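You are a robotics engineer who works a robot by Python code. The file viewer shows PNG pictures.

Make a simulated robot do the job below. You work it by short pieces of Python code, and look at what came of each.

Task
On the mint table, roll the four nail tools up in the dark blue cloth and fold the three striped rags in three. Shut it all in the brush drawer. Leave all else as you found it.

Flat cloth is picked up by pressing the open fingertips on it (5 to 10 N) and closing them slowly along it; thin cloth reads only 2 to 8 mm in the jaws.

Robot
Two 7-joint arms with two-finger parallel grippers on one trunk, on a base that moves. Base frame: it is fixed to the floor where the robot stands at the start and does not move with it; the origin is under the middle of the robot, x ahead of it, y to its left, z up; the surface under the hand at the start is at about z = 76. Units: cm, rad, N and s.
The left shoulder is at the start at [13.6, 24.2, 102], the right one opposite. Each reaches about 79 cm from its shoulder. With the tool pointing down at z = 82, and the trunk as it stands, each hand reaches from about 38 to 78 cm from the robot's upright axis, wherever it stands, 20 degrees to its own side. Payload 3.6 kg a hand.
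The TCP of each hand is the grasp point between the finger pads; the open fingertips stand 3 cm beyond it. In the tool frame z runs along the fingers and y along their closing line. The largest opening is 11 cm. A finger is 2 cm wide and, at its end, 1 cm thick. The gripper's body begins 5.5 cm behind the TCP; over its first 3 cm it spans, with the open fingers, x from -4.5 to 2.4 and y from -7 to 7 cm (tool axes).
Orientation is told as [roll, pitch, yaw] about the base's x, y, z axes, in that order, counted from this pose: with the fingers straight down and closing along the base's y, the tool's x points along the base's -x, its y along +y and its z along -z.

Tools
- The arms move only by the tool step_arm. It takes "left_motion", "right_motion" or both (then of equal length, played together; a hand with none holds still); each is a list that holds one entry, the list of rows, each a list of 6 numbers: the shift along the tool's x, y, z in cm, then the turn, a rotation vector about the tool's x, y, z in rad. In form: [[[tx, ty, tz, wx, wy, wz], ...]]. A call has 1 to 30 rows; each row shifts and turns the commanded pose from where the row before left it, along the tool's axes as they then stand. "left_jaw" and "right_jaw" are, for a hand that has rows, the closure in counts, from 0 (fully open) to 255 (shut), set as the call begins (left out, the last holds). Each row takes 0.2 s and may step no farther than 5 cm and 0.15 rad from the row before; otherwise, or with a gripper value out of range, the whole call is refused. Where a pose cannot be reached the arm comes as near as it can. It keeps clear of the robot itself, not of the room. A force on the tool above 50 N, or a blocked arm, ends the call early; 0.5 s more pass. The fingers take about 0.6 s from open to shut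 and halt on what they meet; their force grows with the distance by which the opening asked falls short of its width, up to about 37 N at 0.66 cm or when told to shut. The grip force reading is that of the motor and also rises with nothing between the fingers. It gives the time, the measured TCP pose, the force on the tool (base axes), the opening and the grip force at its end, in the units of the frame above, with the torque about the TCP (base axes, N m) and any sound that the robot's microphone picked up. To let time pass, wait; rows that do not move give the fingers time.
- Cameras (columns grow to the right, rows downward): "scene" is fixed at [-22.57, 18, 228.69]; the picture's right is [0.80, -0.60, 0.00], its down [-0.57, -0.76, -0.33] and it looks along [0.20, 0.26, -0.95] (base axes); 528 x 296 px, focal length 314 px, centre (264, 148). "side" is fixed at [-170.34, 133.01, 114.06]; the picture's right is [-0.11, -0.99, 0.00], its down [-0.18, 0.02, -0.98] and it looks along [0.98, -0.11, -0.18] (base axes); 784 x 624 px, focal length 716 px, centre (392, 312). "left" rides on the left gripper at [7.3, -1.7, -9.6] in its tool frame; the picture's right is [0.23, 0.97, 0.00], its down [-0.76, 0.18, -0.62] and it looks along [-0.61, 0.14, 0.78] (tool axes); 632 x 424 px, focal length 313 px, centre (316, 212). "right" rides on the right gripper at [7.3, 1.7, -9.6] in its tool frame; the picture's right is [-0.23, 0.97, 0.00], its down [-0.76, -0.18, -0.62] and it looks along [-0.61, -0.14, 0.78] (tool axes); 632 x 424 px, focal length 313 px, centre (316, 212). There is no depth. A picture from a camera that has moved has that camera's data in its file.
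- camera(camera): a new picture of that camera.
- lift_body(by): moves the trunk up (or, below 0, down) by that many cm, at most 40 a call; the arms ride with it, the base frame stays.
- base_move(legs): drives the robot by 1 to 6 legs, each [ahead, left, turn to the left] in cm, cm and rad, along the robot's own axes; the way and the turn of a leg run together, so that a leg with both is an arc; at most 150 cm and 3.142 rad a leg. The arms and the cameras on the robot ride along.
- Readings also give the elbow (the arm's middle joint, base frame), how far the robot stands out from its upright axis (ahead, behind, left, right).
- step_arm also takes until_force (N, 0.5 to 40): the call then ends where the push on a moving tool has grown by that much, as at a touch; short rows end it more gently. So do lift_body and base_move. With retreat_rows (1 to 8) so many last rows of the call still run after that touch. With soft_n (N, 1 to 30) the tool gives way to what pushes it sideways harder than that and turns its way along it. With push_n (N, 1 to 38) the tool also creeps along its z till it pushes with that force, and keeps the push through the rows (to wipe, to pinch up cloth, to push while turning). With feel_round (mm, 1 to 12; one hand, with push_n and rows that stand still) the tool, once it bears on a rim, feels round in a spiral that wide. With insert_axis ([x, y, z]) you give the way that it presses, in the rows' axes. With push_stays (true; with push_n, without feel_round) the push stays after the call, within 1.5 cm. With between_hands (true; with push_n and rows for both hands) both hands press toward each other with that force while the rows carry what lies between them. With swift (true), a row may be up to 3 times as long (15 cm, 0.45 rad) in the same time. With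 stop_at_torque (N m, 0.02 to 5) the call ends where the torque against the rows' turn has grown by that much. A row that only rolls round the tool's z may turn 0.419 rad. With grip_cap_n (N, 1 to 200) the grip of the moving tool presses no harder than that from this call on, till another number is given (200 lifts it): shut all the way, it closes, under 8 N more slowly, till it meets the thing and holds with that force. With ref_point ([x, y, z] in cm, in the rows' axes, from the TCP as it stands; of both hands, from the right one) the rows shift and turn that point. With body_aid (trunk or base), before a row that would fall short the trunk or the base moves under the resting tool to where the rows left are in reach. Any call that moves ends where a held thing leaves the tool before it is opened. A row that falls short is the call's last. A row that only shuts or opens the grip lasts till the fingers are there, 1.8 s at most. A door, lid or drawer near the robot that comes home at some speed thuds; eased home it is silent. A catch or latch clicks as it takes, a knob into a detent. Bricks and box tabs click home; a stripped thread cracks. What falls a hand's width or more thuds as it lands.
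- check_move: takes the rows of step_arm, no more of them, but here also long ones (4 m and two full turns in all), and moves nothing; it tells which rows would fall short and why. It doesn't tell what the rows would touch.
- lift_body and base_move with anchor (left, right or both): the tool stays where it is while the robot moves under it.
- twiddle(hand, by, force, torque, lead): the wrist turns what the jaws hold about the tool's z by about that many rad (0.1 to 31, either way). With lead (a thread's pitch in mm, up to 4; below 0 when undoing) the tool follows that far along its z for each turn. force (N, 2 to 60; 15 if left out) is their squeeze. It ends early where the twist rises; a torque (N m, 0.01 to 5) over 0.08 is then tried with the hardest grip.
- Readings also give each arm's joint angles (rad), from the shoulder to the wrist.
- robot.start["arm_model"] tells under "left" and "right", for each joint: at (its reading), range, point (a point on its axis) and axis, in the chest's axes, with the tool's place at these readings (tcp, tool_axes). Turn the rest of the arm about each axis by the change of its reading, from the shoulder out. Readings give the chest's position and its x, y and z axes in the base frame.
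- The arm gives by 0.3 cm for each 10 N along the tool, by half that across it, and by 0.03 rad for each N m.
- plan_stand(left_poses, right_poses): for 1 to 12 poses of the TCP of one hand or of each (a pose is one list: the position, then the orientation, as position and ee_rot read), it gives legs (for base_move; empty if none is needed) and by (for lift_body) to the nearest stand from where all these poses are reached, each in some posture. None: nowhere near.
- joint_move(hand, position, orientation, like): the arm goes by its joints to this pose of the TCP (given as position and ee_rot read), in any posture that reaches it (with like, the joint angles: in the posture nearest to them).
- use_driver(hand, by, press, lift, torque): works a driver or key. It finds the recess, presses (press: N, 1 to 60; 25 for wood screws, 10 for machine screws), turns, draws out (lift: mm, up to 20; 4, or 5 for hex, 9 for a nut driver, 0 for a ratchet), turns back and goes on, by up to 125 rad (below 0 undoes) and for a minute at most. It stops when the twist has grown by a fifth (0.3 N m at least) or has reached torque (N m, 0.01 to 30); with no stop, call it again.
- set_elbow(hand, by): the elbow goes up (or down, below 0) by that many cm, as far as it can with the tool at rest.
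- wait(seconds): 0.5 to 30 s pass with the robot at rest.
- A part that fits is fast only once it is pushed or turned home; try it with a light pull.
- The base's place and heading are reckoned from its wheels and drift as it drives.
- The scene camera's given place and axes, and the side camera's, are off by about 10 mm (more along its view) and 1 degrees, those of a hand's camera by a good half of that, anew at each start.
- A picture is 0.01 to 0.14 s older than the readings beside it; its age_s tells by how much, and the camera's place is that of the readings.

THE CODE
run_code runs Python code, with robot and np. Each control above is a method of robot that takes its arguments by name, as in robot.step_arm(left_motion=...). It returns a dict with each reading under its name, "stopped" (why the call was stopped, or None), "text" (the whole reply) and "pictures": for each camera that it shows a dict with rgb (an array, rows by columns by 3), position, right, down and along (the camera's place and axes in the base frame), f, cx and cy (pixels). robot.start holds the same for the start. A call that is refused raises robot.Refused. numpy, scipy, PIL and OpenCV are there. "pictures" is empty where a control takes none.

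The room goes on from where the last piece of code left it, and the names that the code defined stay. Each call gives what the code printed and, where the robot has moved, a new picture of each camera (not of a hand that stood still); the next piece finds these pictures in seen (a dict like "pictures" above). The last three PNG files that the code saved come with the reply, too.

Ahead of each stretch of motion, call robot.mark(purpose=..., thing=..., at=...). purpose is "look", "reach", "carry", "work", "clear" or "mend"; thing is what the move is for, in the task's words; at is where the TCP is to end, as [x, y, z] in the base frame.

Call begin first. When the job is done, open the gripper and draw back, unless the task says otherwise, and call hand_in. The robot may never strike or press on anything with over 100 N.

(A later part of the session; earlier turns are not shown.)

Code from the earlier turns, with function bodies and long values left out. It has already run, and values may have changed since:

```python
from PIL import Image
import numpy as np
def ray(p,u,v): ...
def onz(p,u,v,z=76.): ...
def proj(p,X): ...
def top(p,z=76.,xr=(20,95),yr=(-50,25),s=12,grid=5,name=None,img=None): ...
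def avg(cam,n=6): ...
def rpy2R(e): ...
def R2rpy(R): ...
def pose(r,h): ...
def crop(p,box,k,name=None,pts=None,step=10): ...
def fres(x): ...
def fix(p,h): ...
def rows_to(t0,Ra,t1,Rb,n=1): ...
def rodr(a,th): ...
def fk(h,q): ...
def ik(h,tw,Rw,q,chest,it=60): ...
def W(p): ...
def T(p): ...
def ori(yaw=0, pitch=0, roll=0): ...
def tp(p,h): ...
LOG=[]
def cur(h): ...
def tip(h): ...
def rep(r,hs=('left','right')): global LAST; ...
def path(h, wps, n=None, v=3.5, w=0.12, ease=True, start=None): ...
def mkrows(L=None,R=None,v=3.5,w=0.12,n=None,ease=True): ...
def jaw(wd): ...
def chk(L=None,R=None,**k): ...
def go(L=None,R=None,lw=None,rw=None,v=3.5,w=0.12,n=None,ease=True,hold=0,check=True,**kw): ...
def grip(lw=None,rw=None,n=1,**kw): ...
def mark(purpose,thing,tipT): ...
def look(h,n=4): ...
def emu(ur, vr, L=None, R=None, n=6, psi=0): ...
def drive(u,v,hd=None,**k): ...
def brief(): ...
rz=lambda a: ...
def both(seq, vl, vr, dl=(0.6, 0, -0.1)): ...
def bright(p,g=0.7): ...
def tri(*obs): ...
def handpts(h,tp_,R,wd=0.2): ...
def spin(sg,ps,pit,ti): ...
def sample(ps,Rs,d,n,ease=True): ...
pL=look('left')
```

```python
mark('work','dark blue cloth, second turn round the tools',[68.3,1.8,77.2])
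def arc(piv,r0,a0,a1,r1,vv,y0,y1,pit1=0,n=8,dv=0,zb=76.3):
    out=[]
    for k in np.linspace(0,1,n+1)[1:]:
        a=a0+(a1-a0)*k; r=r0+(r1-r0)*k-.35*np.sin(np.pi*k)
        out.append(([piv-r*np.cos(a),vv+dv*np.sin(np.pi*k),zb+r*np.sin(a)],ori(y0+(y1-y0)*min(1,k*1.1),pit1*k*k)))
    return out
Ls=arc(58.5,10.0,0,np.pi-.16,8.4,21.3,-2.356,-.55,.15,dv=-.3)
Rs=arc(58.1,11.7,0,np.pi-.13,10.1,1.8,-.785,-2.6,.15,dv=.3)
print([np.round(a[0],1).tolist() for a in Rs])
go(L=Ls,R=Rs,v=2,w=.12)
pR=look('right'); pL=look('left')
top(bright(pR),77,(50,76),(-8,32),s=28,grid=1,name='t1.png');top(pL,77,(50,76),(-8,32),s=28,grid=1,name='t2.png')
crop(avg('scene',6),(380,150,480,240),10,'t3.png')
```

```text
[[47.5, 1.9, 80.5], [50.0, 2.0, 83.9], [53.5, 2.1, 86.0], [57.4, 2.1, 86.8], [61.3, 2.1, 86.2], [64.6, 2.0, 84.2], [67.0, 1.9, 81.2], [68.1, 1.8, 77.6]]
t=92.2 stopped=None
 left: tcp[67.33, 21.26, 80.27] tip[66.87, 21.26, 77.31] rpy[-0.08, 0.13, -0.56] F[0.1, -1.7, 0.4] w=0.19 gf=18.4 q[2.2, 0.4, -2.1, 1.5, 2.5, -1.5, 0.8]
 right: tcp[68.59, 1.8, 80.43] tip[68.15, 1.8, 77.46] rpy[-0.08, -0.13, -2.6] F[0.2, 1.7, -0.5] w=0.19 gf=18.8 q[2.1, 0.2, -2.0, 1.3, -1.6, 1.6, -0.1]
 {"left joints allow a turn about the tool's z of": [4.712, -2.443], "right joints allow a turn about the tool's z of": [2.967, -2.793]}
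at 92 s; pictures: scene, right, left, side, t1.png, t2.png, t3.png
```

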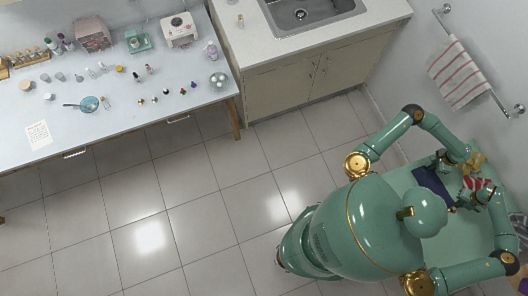

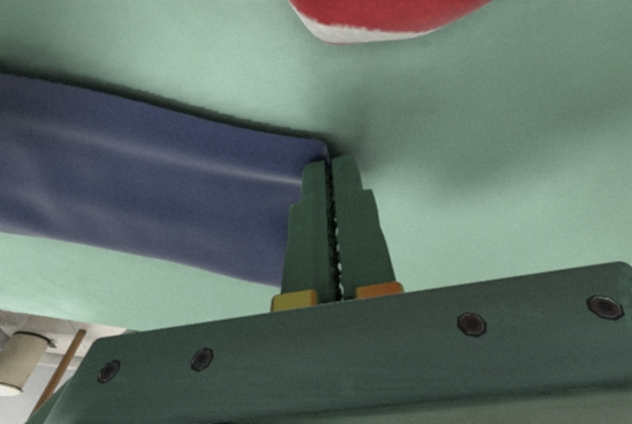

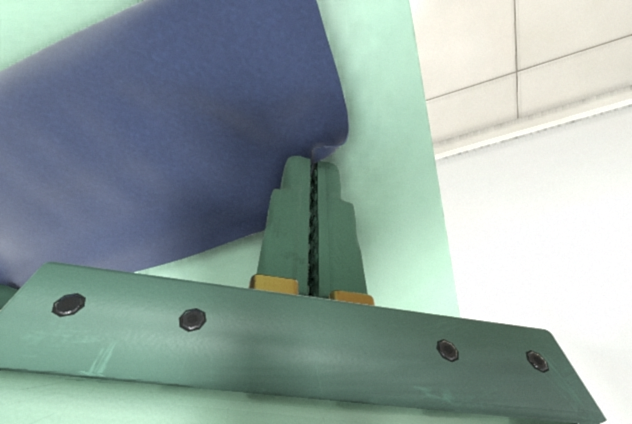

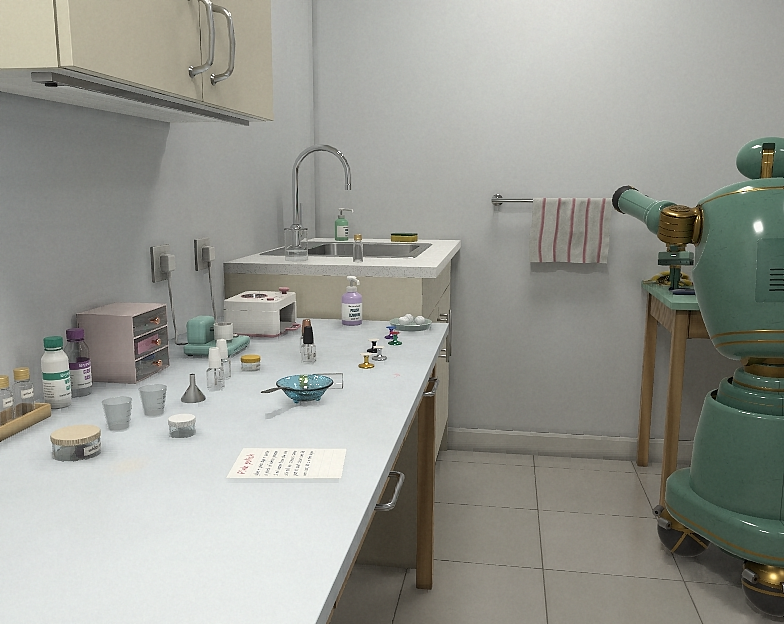

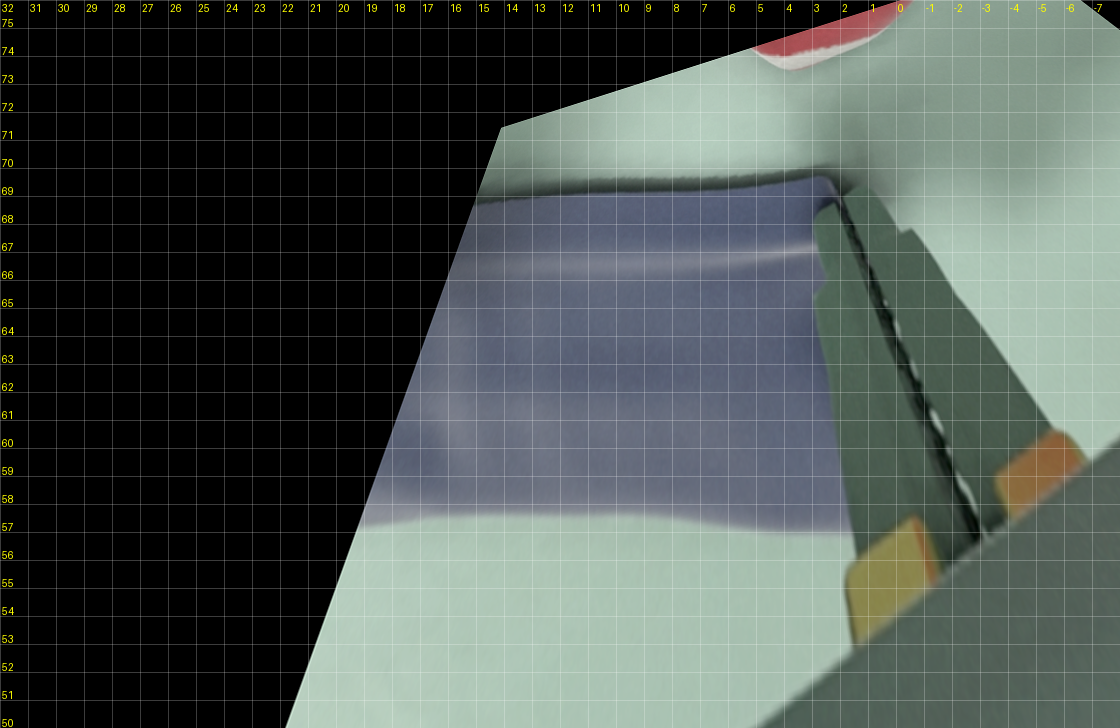

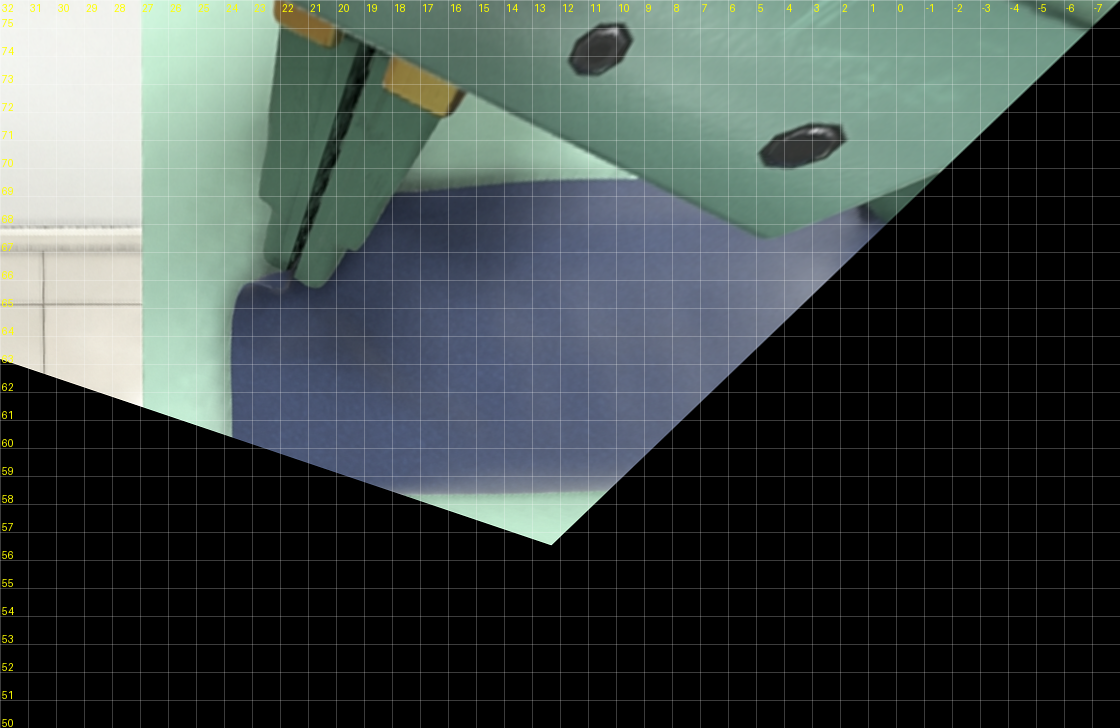

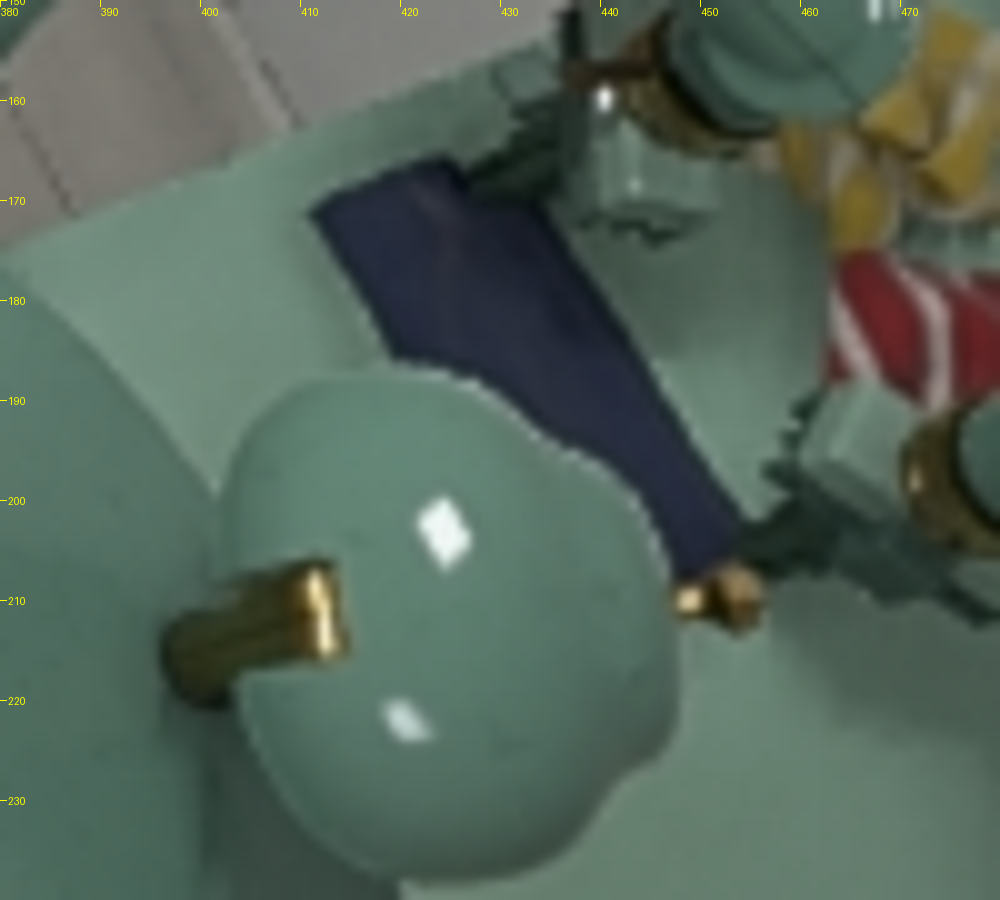

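```python
go(L=[(tip('left')+[1.0,-.1,-.2],None)],R=[(tip('right')+[1.0,.1,-.4],None)],n=3,ease=False,check=False)
mark('clear','dark blue cloth',[70,1,81])
grip(lw=3,rw=3)
tl,tr=tip('left'),tip('right')
mark('reach','rolled cloth with the tools',[60.8,12,76.4])
Ls=[(tl+[.8,.6,2.5],None),([69,27,86],ori(-.5,0,-.1)),([68,32,92],ori(-.6,-.1,-.25))]
Rs=[(tr+[.8,-.4,2.5],None),([65,6,83],ori(-2.1)),([60.9,12,80.5],ori(-np.pi/2))]
go(L=Ls,R=Rs,rw=7.5,w=.13)
pR=look('right'); pL=look('left')
top(bright(pR),77,(50,76),(-8,32),s=28,grid=1,name='t1.png');Image.fromarray(pL['rgb']).resize((1264,848),Image.BICUBIC).save('t2.png')
```

```text
t=93.3 stopped=None
 left: tcp[68.25, 21.18, 80.11] tip[67.79, 21.19, 77.15] rpy[-0.08, 0.13, -0.56] F[-0.5, -0.5, -0.7] w=0.19 gf=18.4 q[2.2, 0.4, -2.1, 1.5, 2.5, -1.5, 0.8]
 right: tcp[69.61, 1.93, 80.01] tip[69.16, 1.93, 77.04] rpy[-0.08, -0.13, -2.6] F[-0.3, 0.7, 0.1] w=0.19 gf=18.6 q[2.1, 0.2, -2.0, 1.2, -1.6, 1.6, -0.1]
 {"left joints allow a turn about the tool's z of": [4.538, -2.443], "right joints allow a turn about the tool's z of": [2.967, -2.793]}
t=93.9 stopped=None
 left: tcp[68.3, 21.23, 80.05] tip[67.84, 21.23, 77.09] rpy[-0.08, 0.13, -0.55] F[-0.3, 0.0, 0.0] w=2.98 gf=0.0 q[2.2, 0.4, -2.1, 1.5, 2.5, -1.5, 0.8]
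 right: tcp[69.59, 1.95, 80.04] tip[69.14, 1.95, 77.07] rpy[-0.08, -0.13, -2.6] F[-0.1, 0.2, -0.1] w=2.98 gf=0.1 q[2.1, 0.2, -2.0, 1.2, -1.6, 1.6, -0.1]
 {'left_mean force': [-0.19, -0.1, 0.0], 'right_mean force': [0.01, 0.37, -0.04], "left joints allow a turn about the tool's z of": [4.538, -2.443], "right joints allow a turn about the tool's z of": [2.967, -2.793]}
t=96.4 stopped=None
 left: tcp[67.6, 32.66, 94.95] tip[67.89, 31.92, 92.06] rpy[-0.15, -0.22, -0.57] F[0.2, -0.4, -0.6] w=2.98 gf=0.0 q[2.5, 0.9, -2.0, 1.7, 2.5, -1.6, 0.6]
 right: tcp[60.91, 11.98, 83.53] tip[60.92, 11.96, 80.53] rpy[0.0, -0.01, -1.57] F[0.2, -0.1, 0.0] w=7.47 gf=0.0 q[2.2, 0.0, -1.9, 1.5, -1.7, 1.5, -0.6]
 {"left joints allow a turn about the tool's z of": [4.538, -2.618], "right joints allow a turn about the tool's z of": [3.665, -2.269]}
at 96 s; pictures: scene, right, left, side, t1.png, t2.png
```

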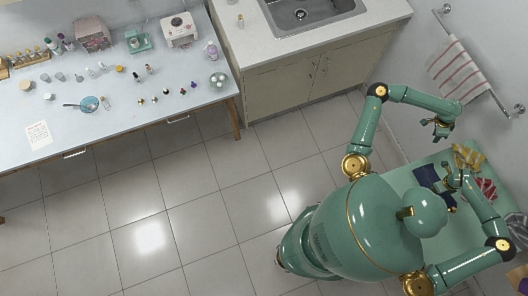

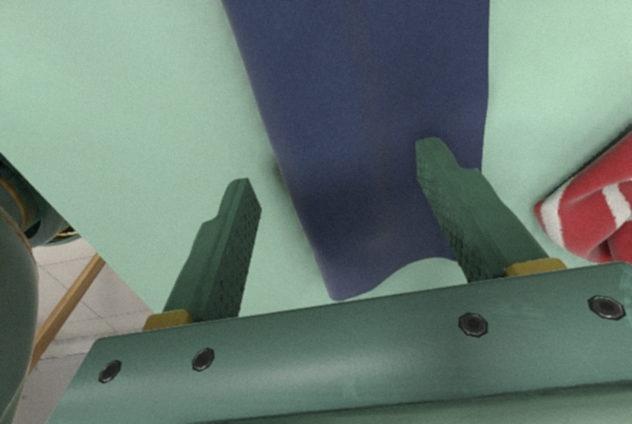

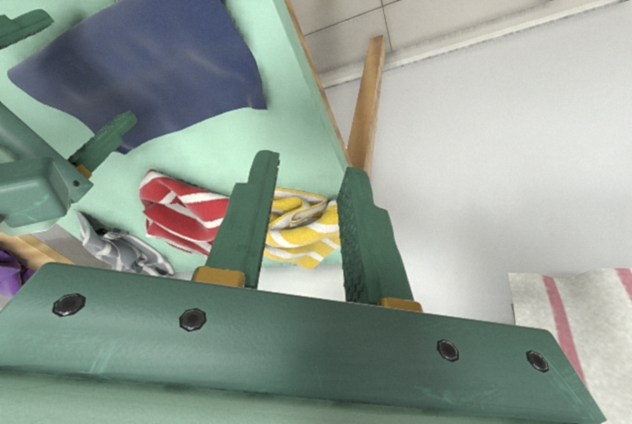

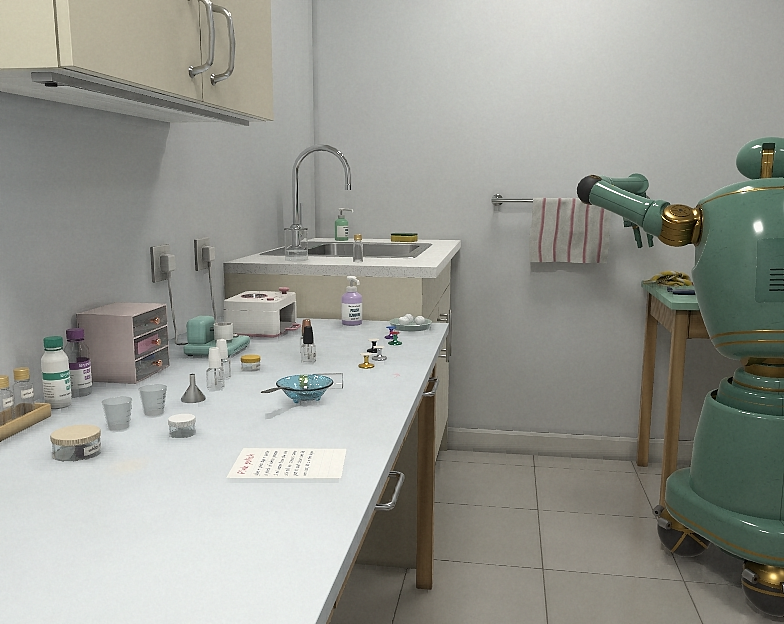

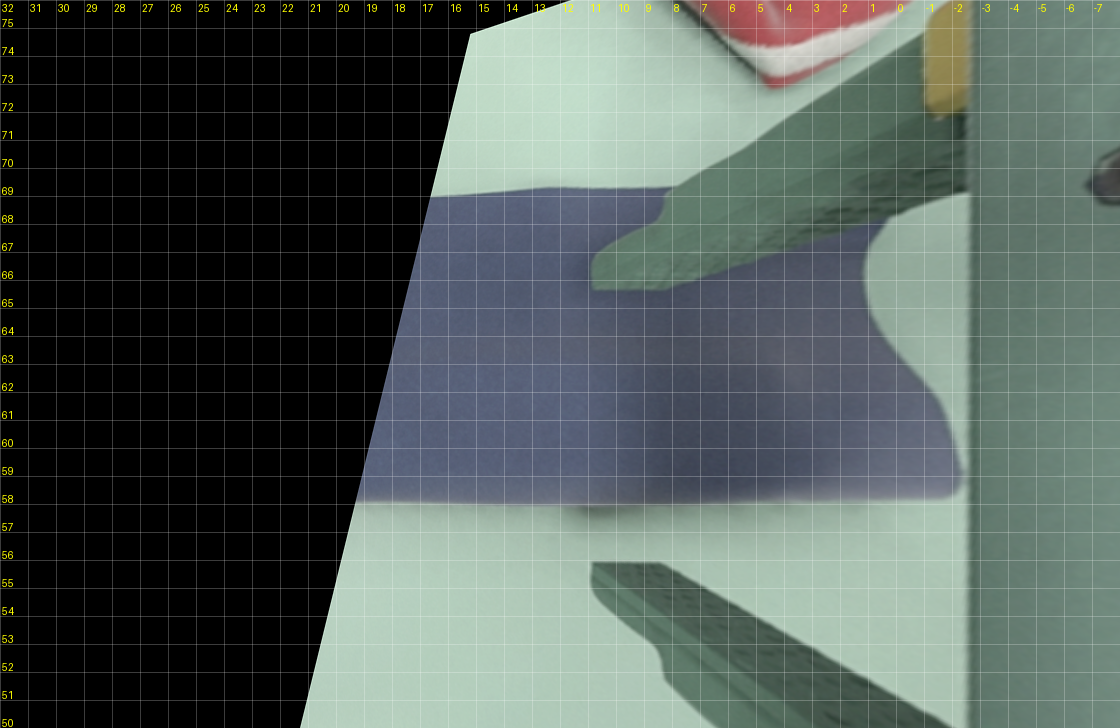

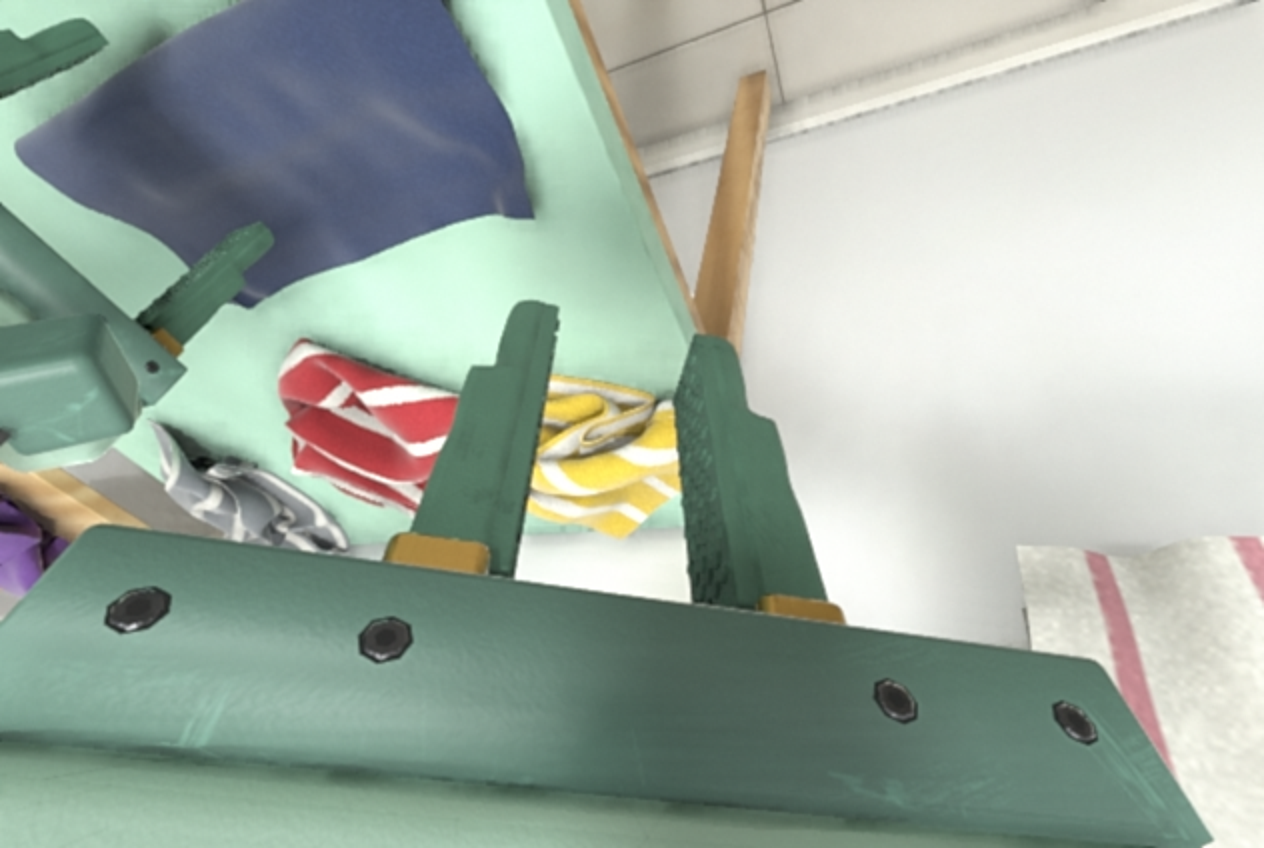

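```python
go(R=[([60.7,12,76.6],None)],v=1.3,until_force=3)
grip(rw=0,grip_cap_n=5)
```

```text
t=98.4 stopped=None
 right: tcp[60.66, 12.07, 79.56] tip[60.67, 12.05, 76.56] rpy[0.0, -0.0, -1.57] F[-0.0, 0.1, 0.2] w=7.47 gf=0.0 q[2.2, 0.0, -2.0, 1.6, -1.7, 1.4, -0.5]
 {"right joints allow a turn about the tool's z of": [4.014, -2.443]}
t=102.7 stopped=None
 right: tcp[60.64, 12.04, 79.58] tip[60.64, 12.03, 76.58] rpy[0.0, -0.0, -1.57] F[0.6, 0.3, 0.4] w=1.92 gf=7.0 q[2.2, 0.0, -2.0, 1.6, -1.7, 1.4, -0.5]
 {'left_mean force': [0.19, -0.27, -0.07], 'right_mean force': [0.17, 0.09, 0.23], "right joints allow a turn about the tool's z of": [4.014, -2.443]}
at 103 s; pictures: scene, right, side
```

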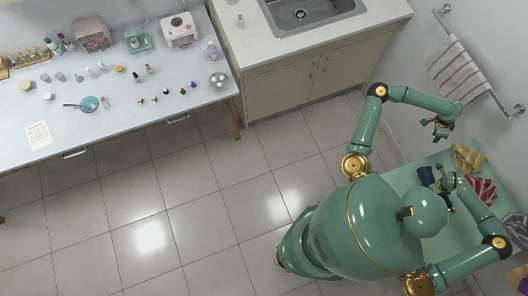

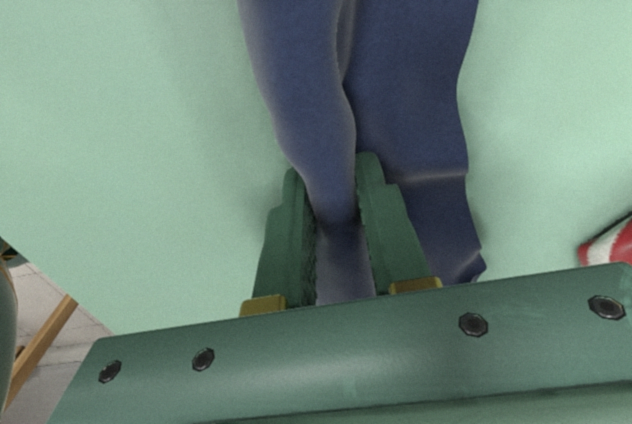

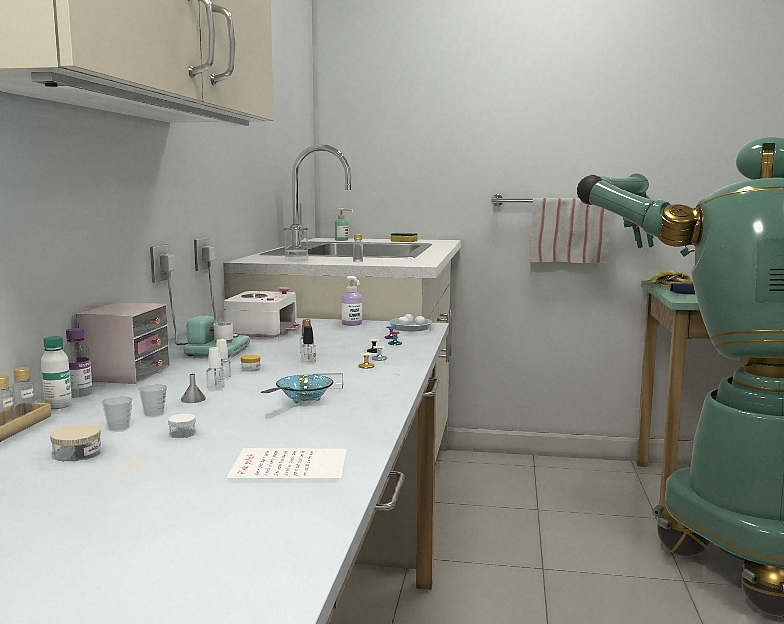

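```python
mark('carry','rolled cloth with the tools',[58,-22.5,76.7])
go(R=[([60.8,11.8,80],None),([60,8,83.5],ori(-1.8)),([58.5,-3,84.5],ori(-2.6)),([58,-12,84],ori(-np.pi))],v=3,w=.12)
pR=look('right'); pL=look('left'); crop(avg('scene',6),(400,170,528,296),8,'t3.png'); crop(pL,(0,0,260,260),4,'t2.png',step=20)
```

```text
t=107.6 stopped=stopped in row 14 (right hand): the held thing left the tool; the commanded pose is now the measured one
 right: tcp[58.23, -8.68, 87.23] tip[58.22, -8.67, 84.23] rpy[-0.0, -0.0, -2.95] F[-0.0, 0.5, 0.0] w=0.0 gf=28.5 q[2.4, 0.7, -2.0, 2.1, -1.7, 1.6, 0.6]
 {"right joints allow a turn about the tool's z of": [2.443, -3.491], 'stopped in row 14 (right hand)': 'the held thing left the tool; the commanded pose is now the measured one'}
at 108 s; pictures: scene, right, side, t3.png, t2.png
```

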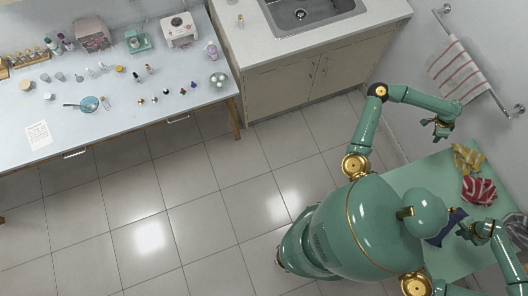

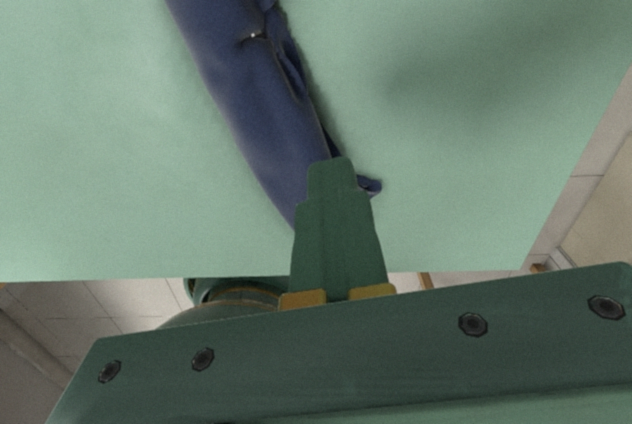

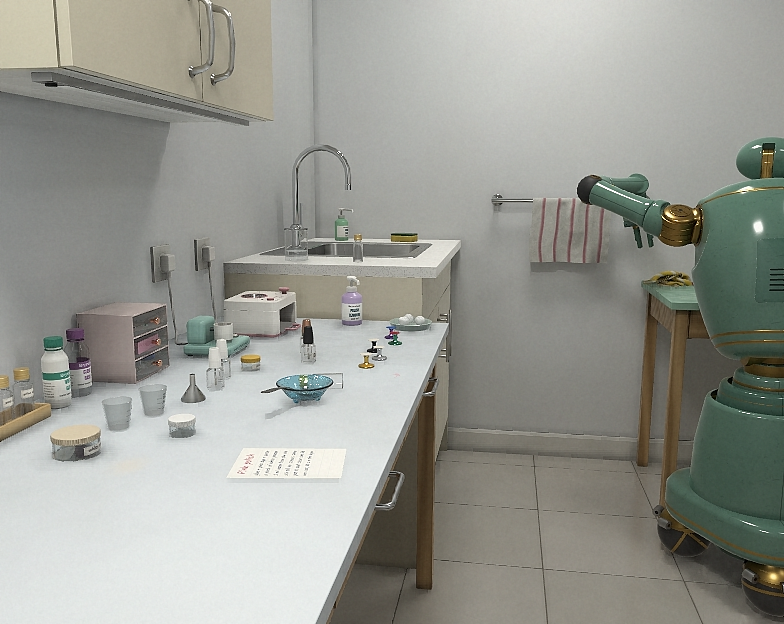

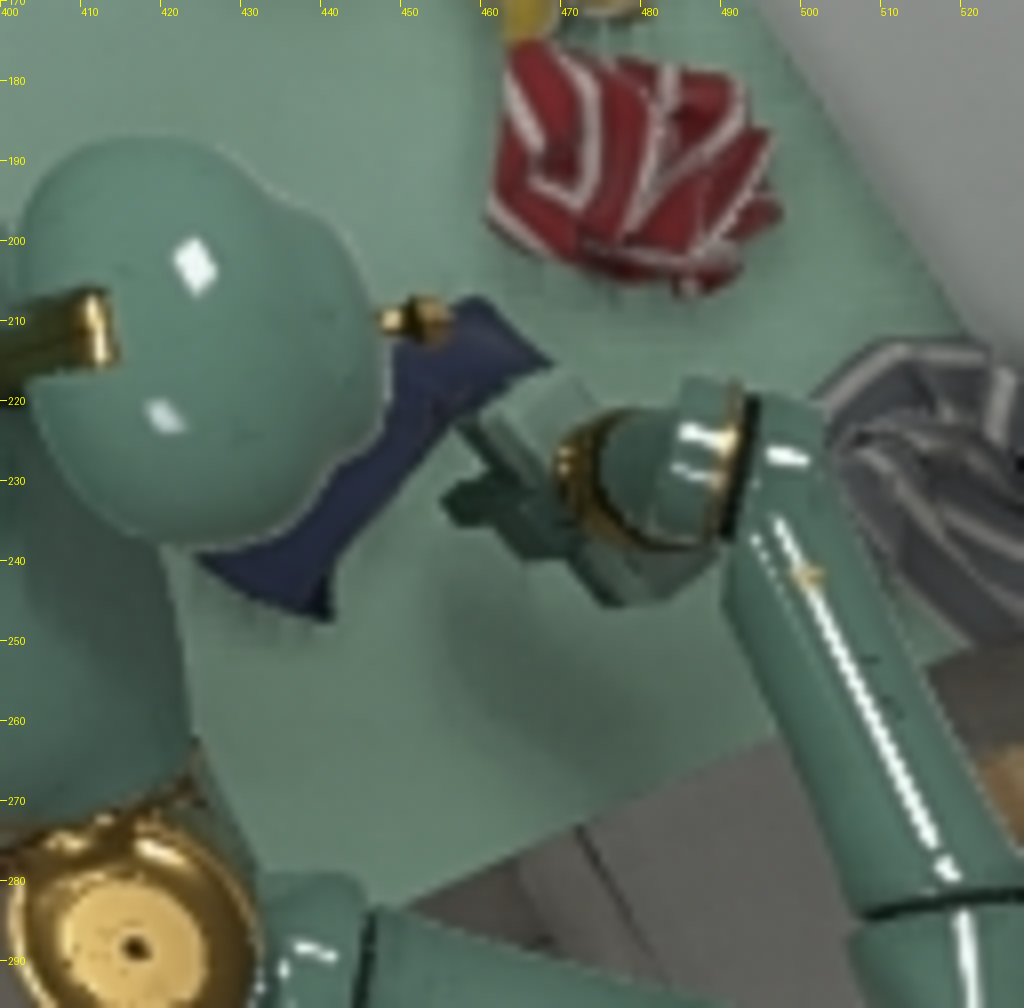

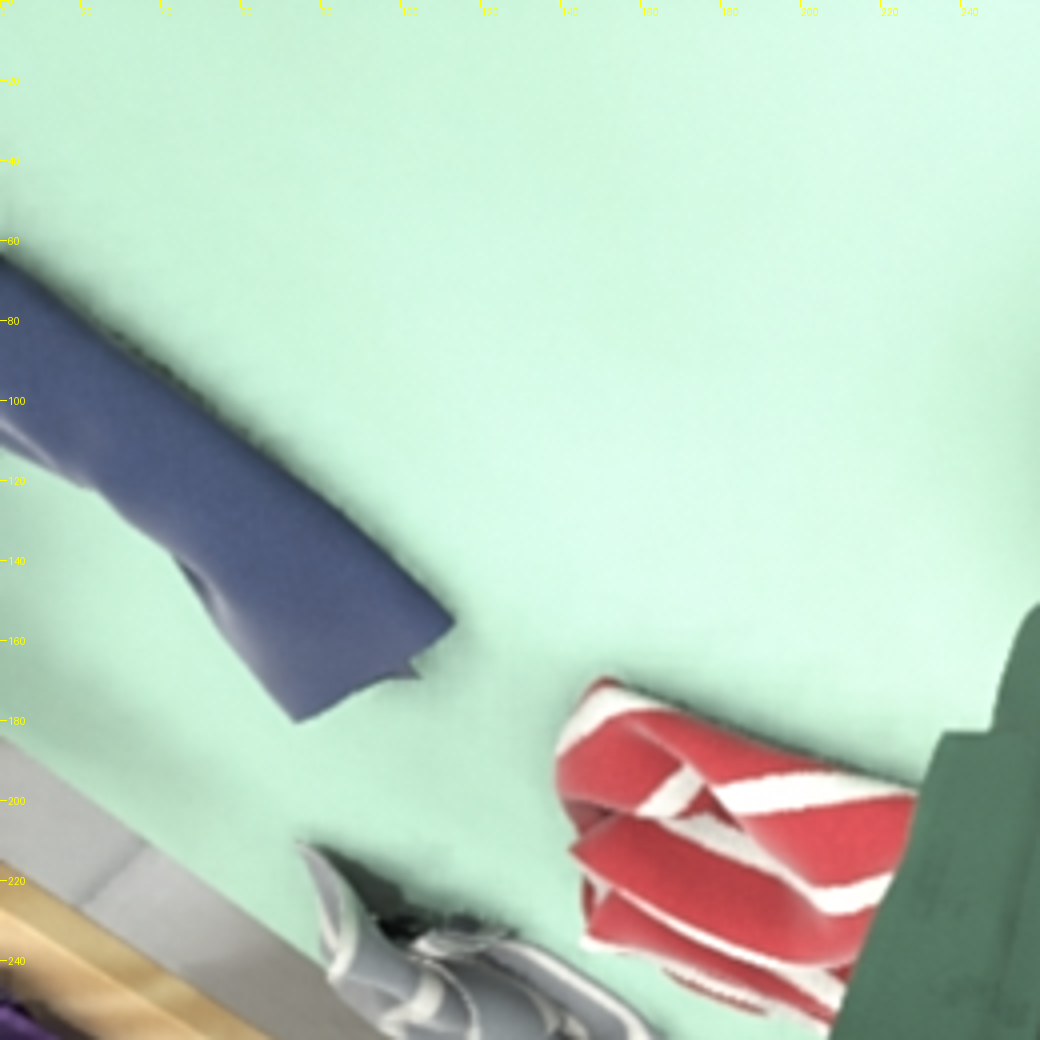

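```python
print(LOG[-1][-400:])
crop(bright(pR,.6),(150,0,400,250),4,'t1.png',step=20)
a=top(bright(pR,.6),77,(42,76),(-20,8),s=24,grid=1);b=top(pL,77,(42,76),(-20,8),s=24,grid=1)
im=Image.new('RGB',(a.width*2,a.height)); im.paste(a,(0,0)); im.paste(b,(a.width,0)); im.save('t2.png')
crop(bright(avg('right',10),.5),(210,0,330,120),9,'t3.png',step=10)
```

```text
rn about the tool's z of: [2.443, -3.491]
trunk travel left (down, up): [-13.8, 62.5]
robot x, y, heading: [11.3, 4.67, -0.273]
stands out: [62.0, 32.0, 55.0, 50.0]
chest position: [23.03, 1.63, 102.49]
chest axes: [[0.9087, -0.258, -0.3282], [0.2731, 0.962, -0.0001], [0.3158, -0.0895, 0.9446]]
stopped in row 14 (right hand): the held thing left the tool; the commanded pose is now the measured one
at 108 s; pictures: t1.png, t2.png, t3.png
```

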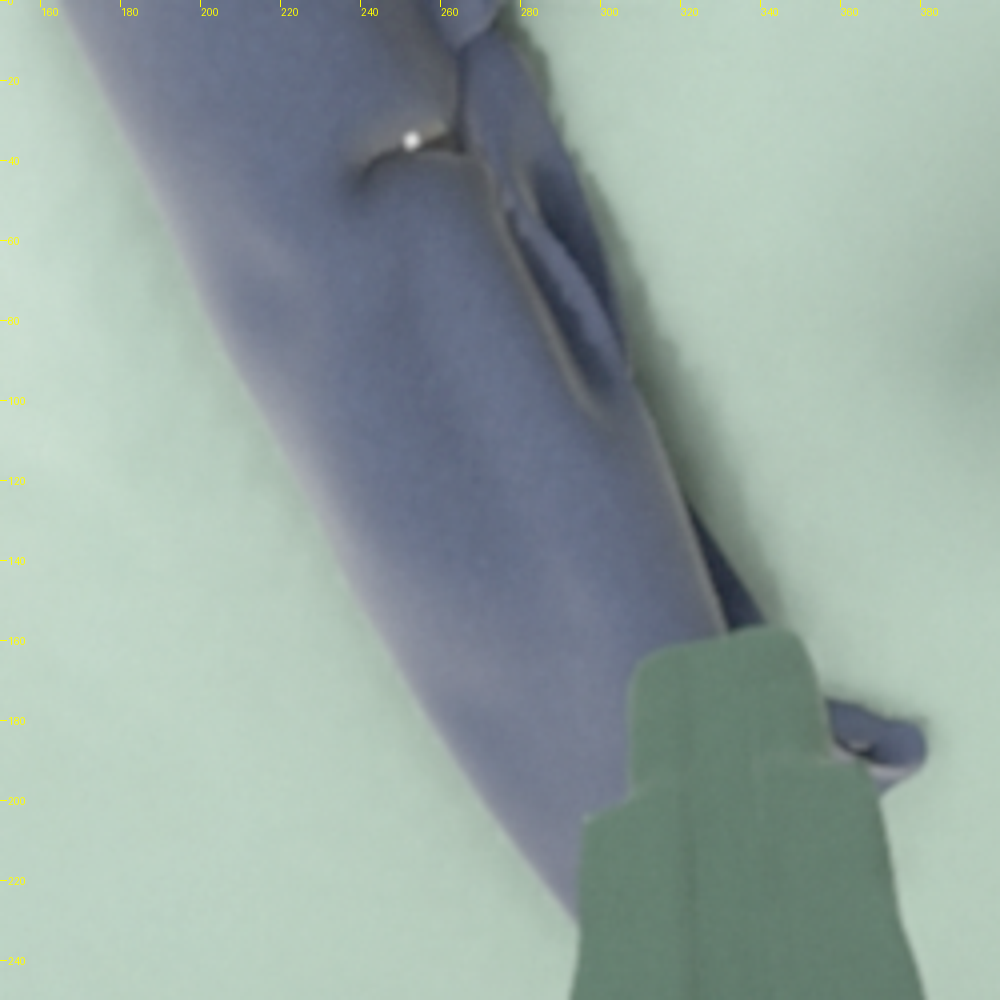

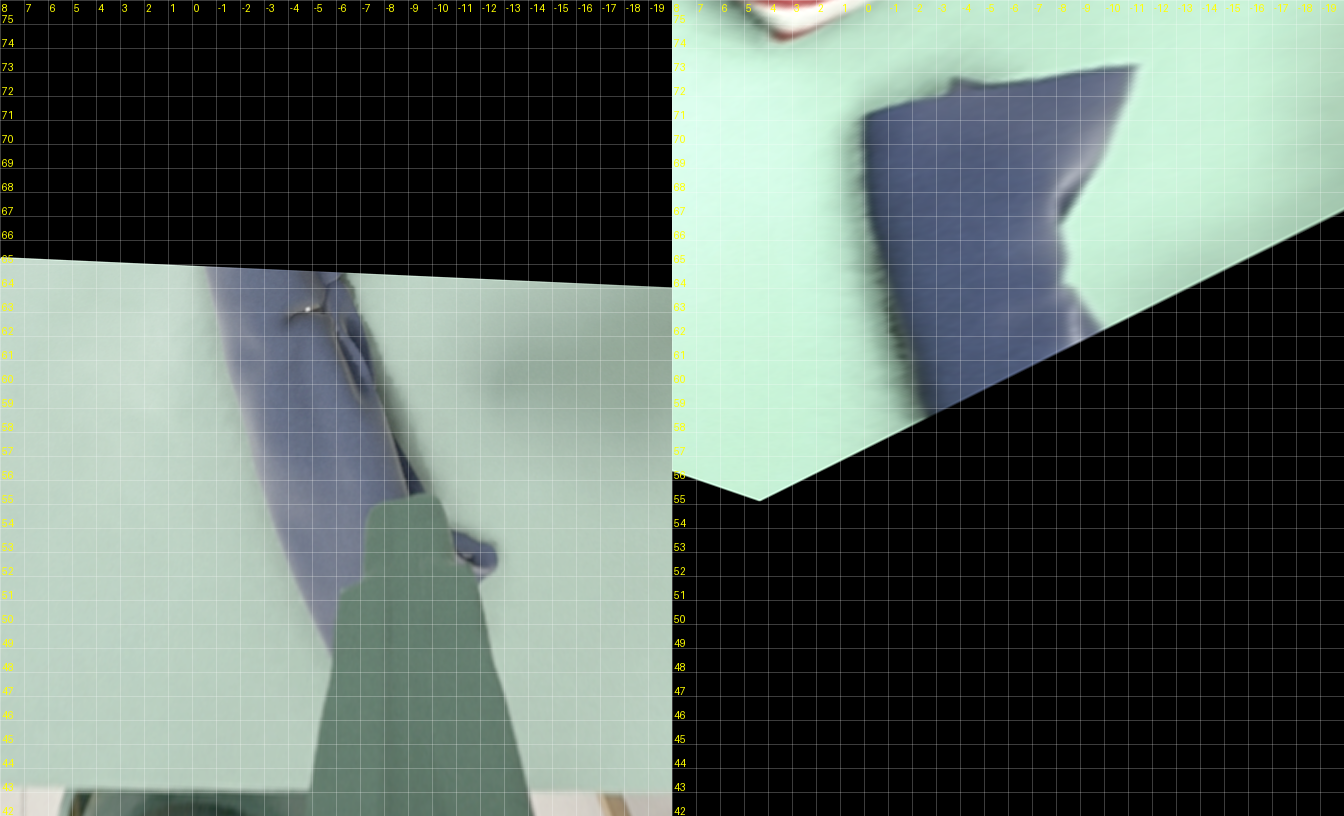

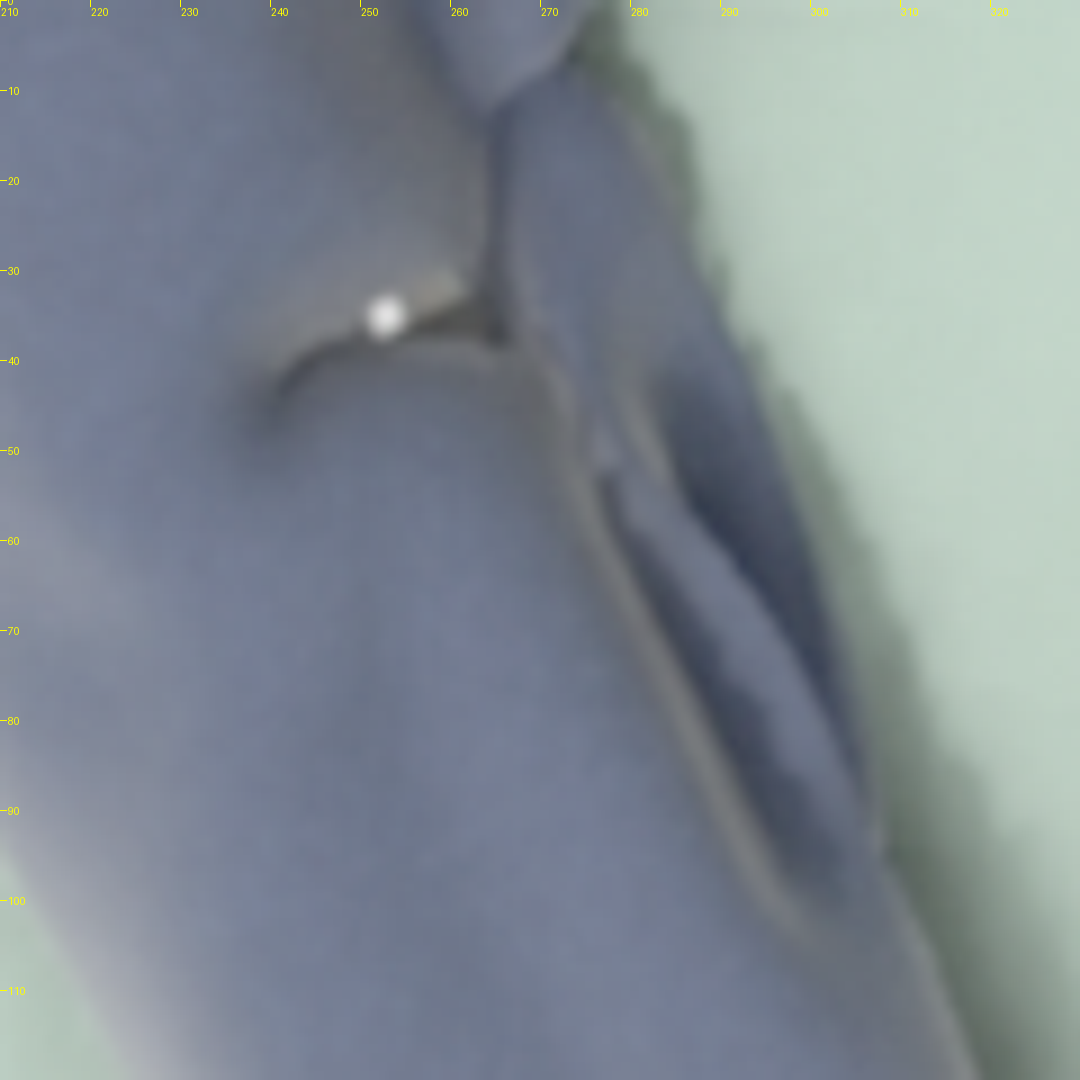

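```python
mark('mend','rolled cloth with the tools',[59,-5.3,76.3])
go(R=[([60.5,-5.2,86],ori(-np.pi+.27))],rw=8.5,v=1.5,grip_cap_n=200)
pR=look('right',8); top(bright(pR,.6),77,(42,76),(-20,8),s=30,grid=1,name='t1.png'); crop(bright(pR,.55),(180,0,480,280),4,'t2.png',step=20)
top(avg('scene',8) if False else tp(avg('scene',8),'scene'),77,(38,76),(-25,8),s=24,grid=2,name='t3.png')
```

```text
t=109.1 stopped=None
 right: tcp[60.52, -5.2, 89.05] tip[60.51, -5.2, 86.05] rpy[0.0, -0.0, -2.88] F[-0.1, 0.1, -0.1] w=8.46 gf=0.1 q[2.4, 0.6, -2.0, 1.9, -1.7, 1.6, 0.5]
 {"right joints allow a turn about the tool's z of": [3.142, -3.491]}
at 109 s; pictures: scene, right, side, t1.png, t2.png, t3.png
```

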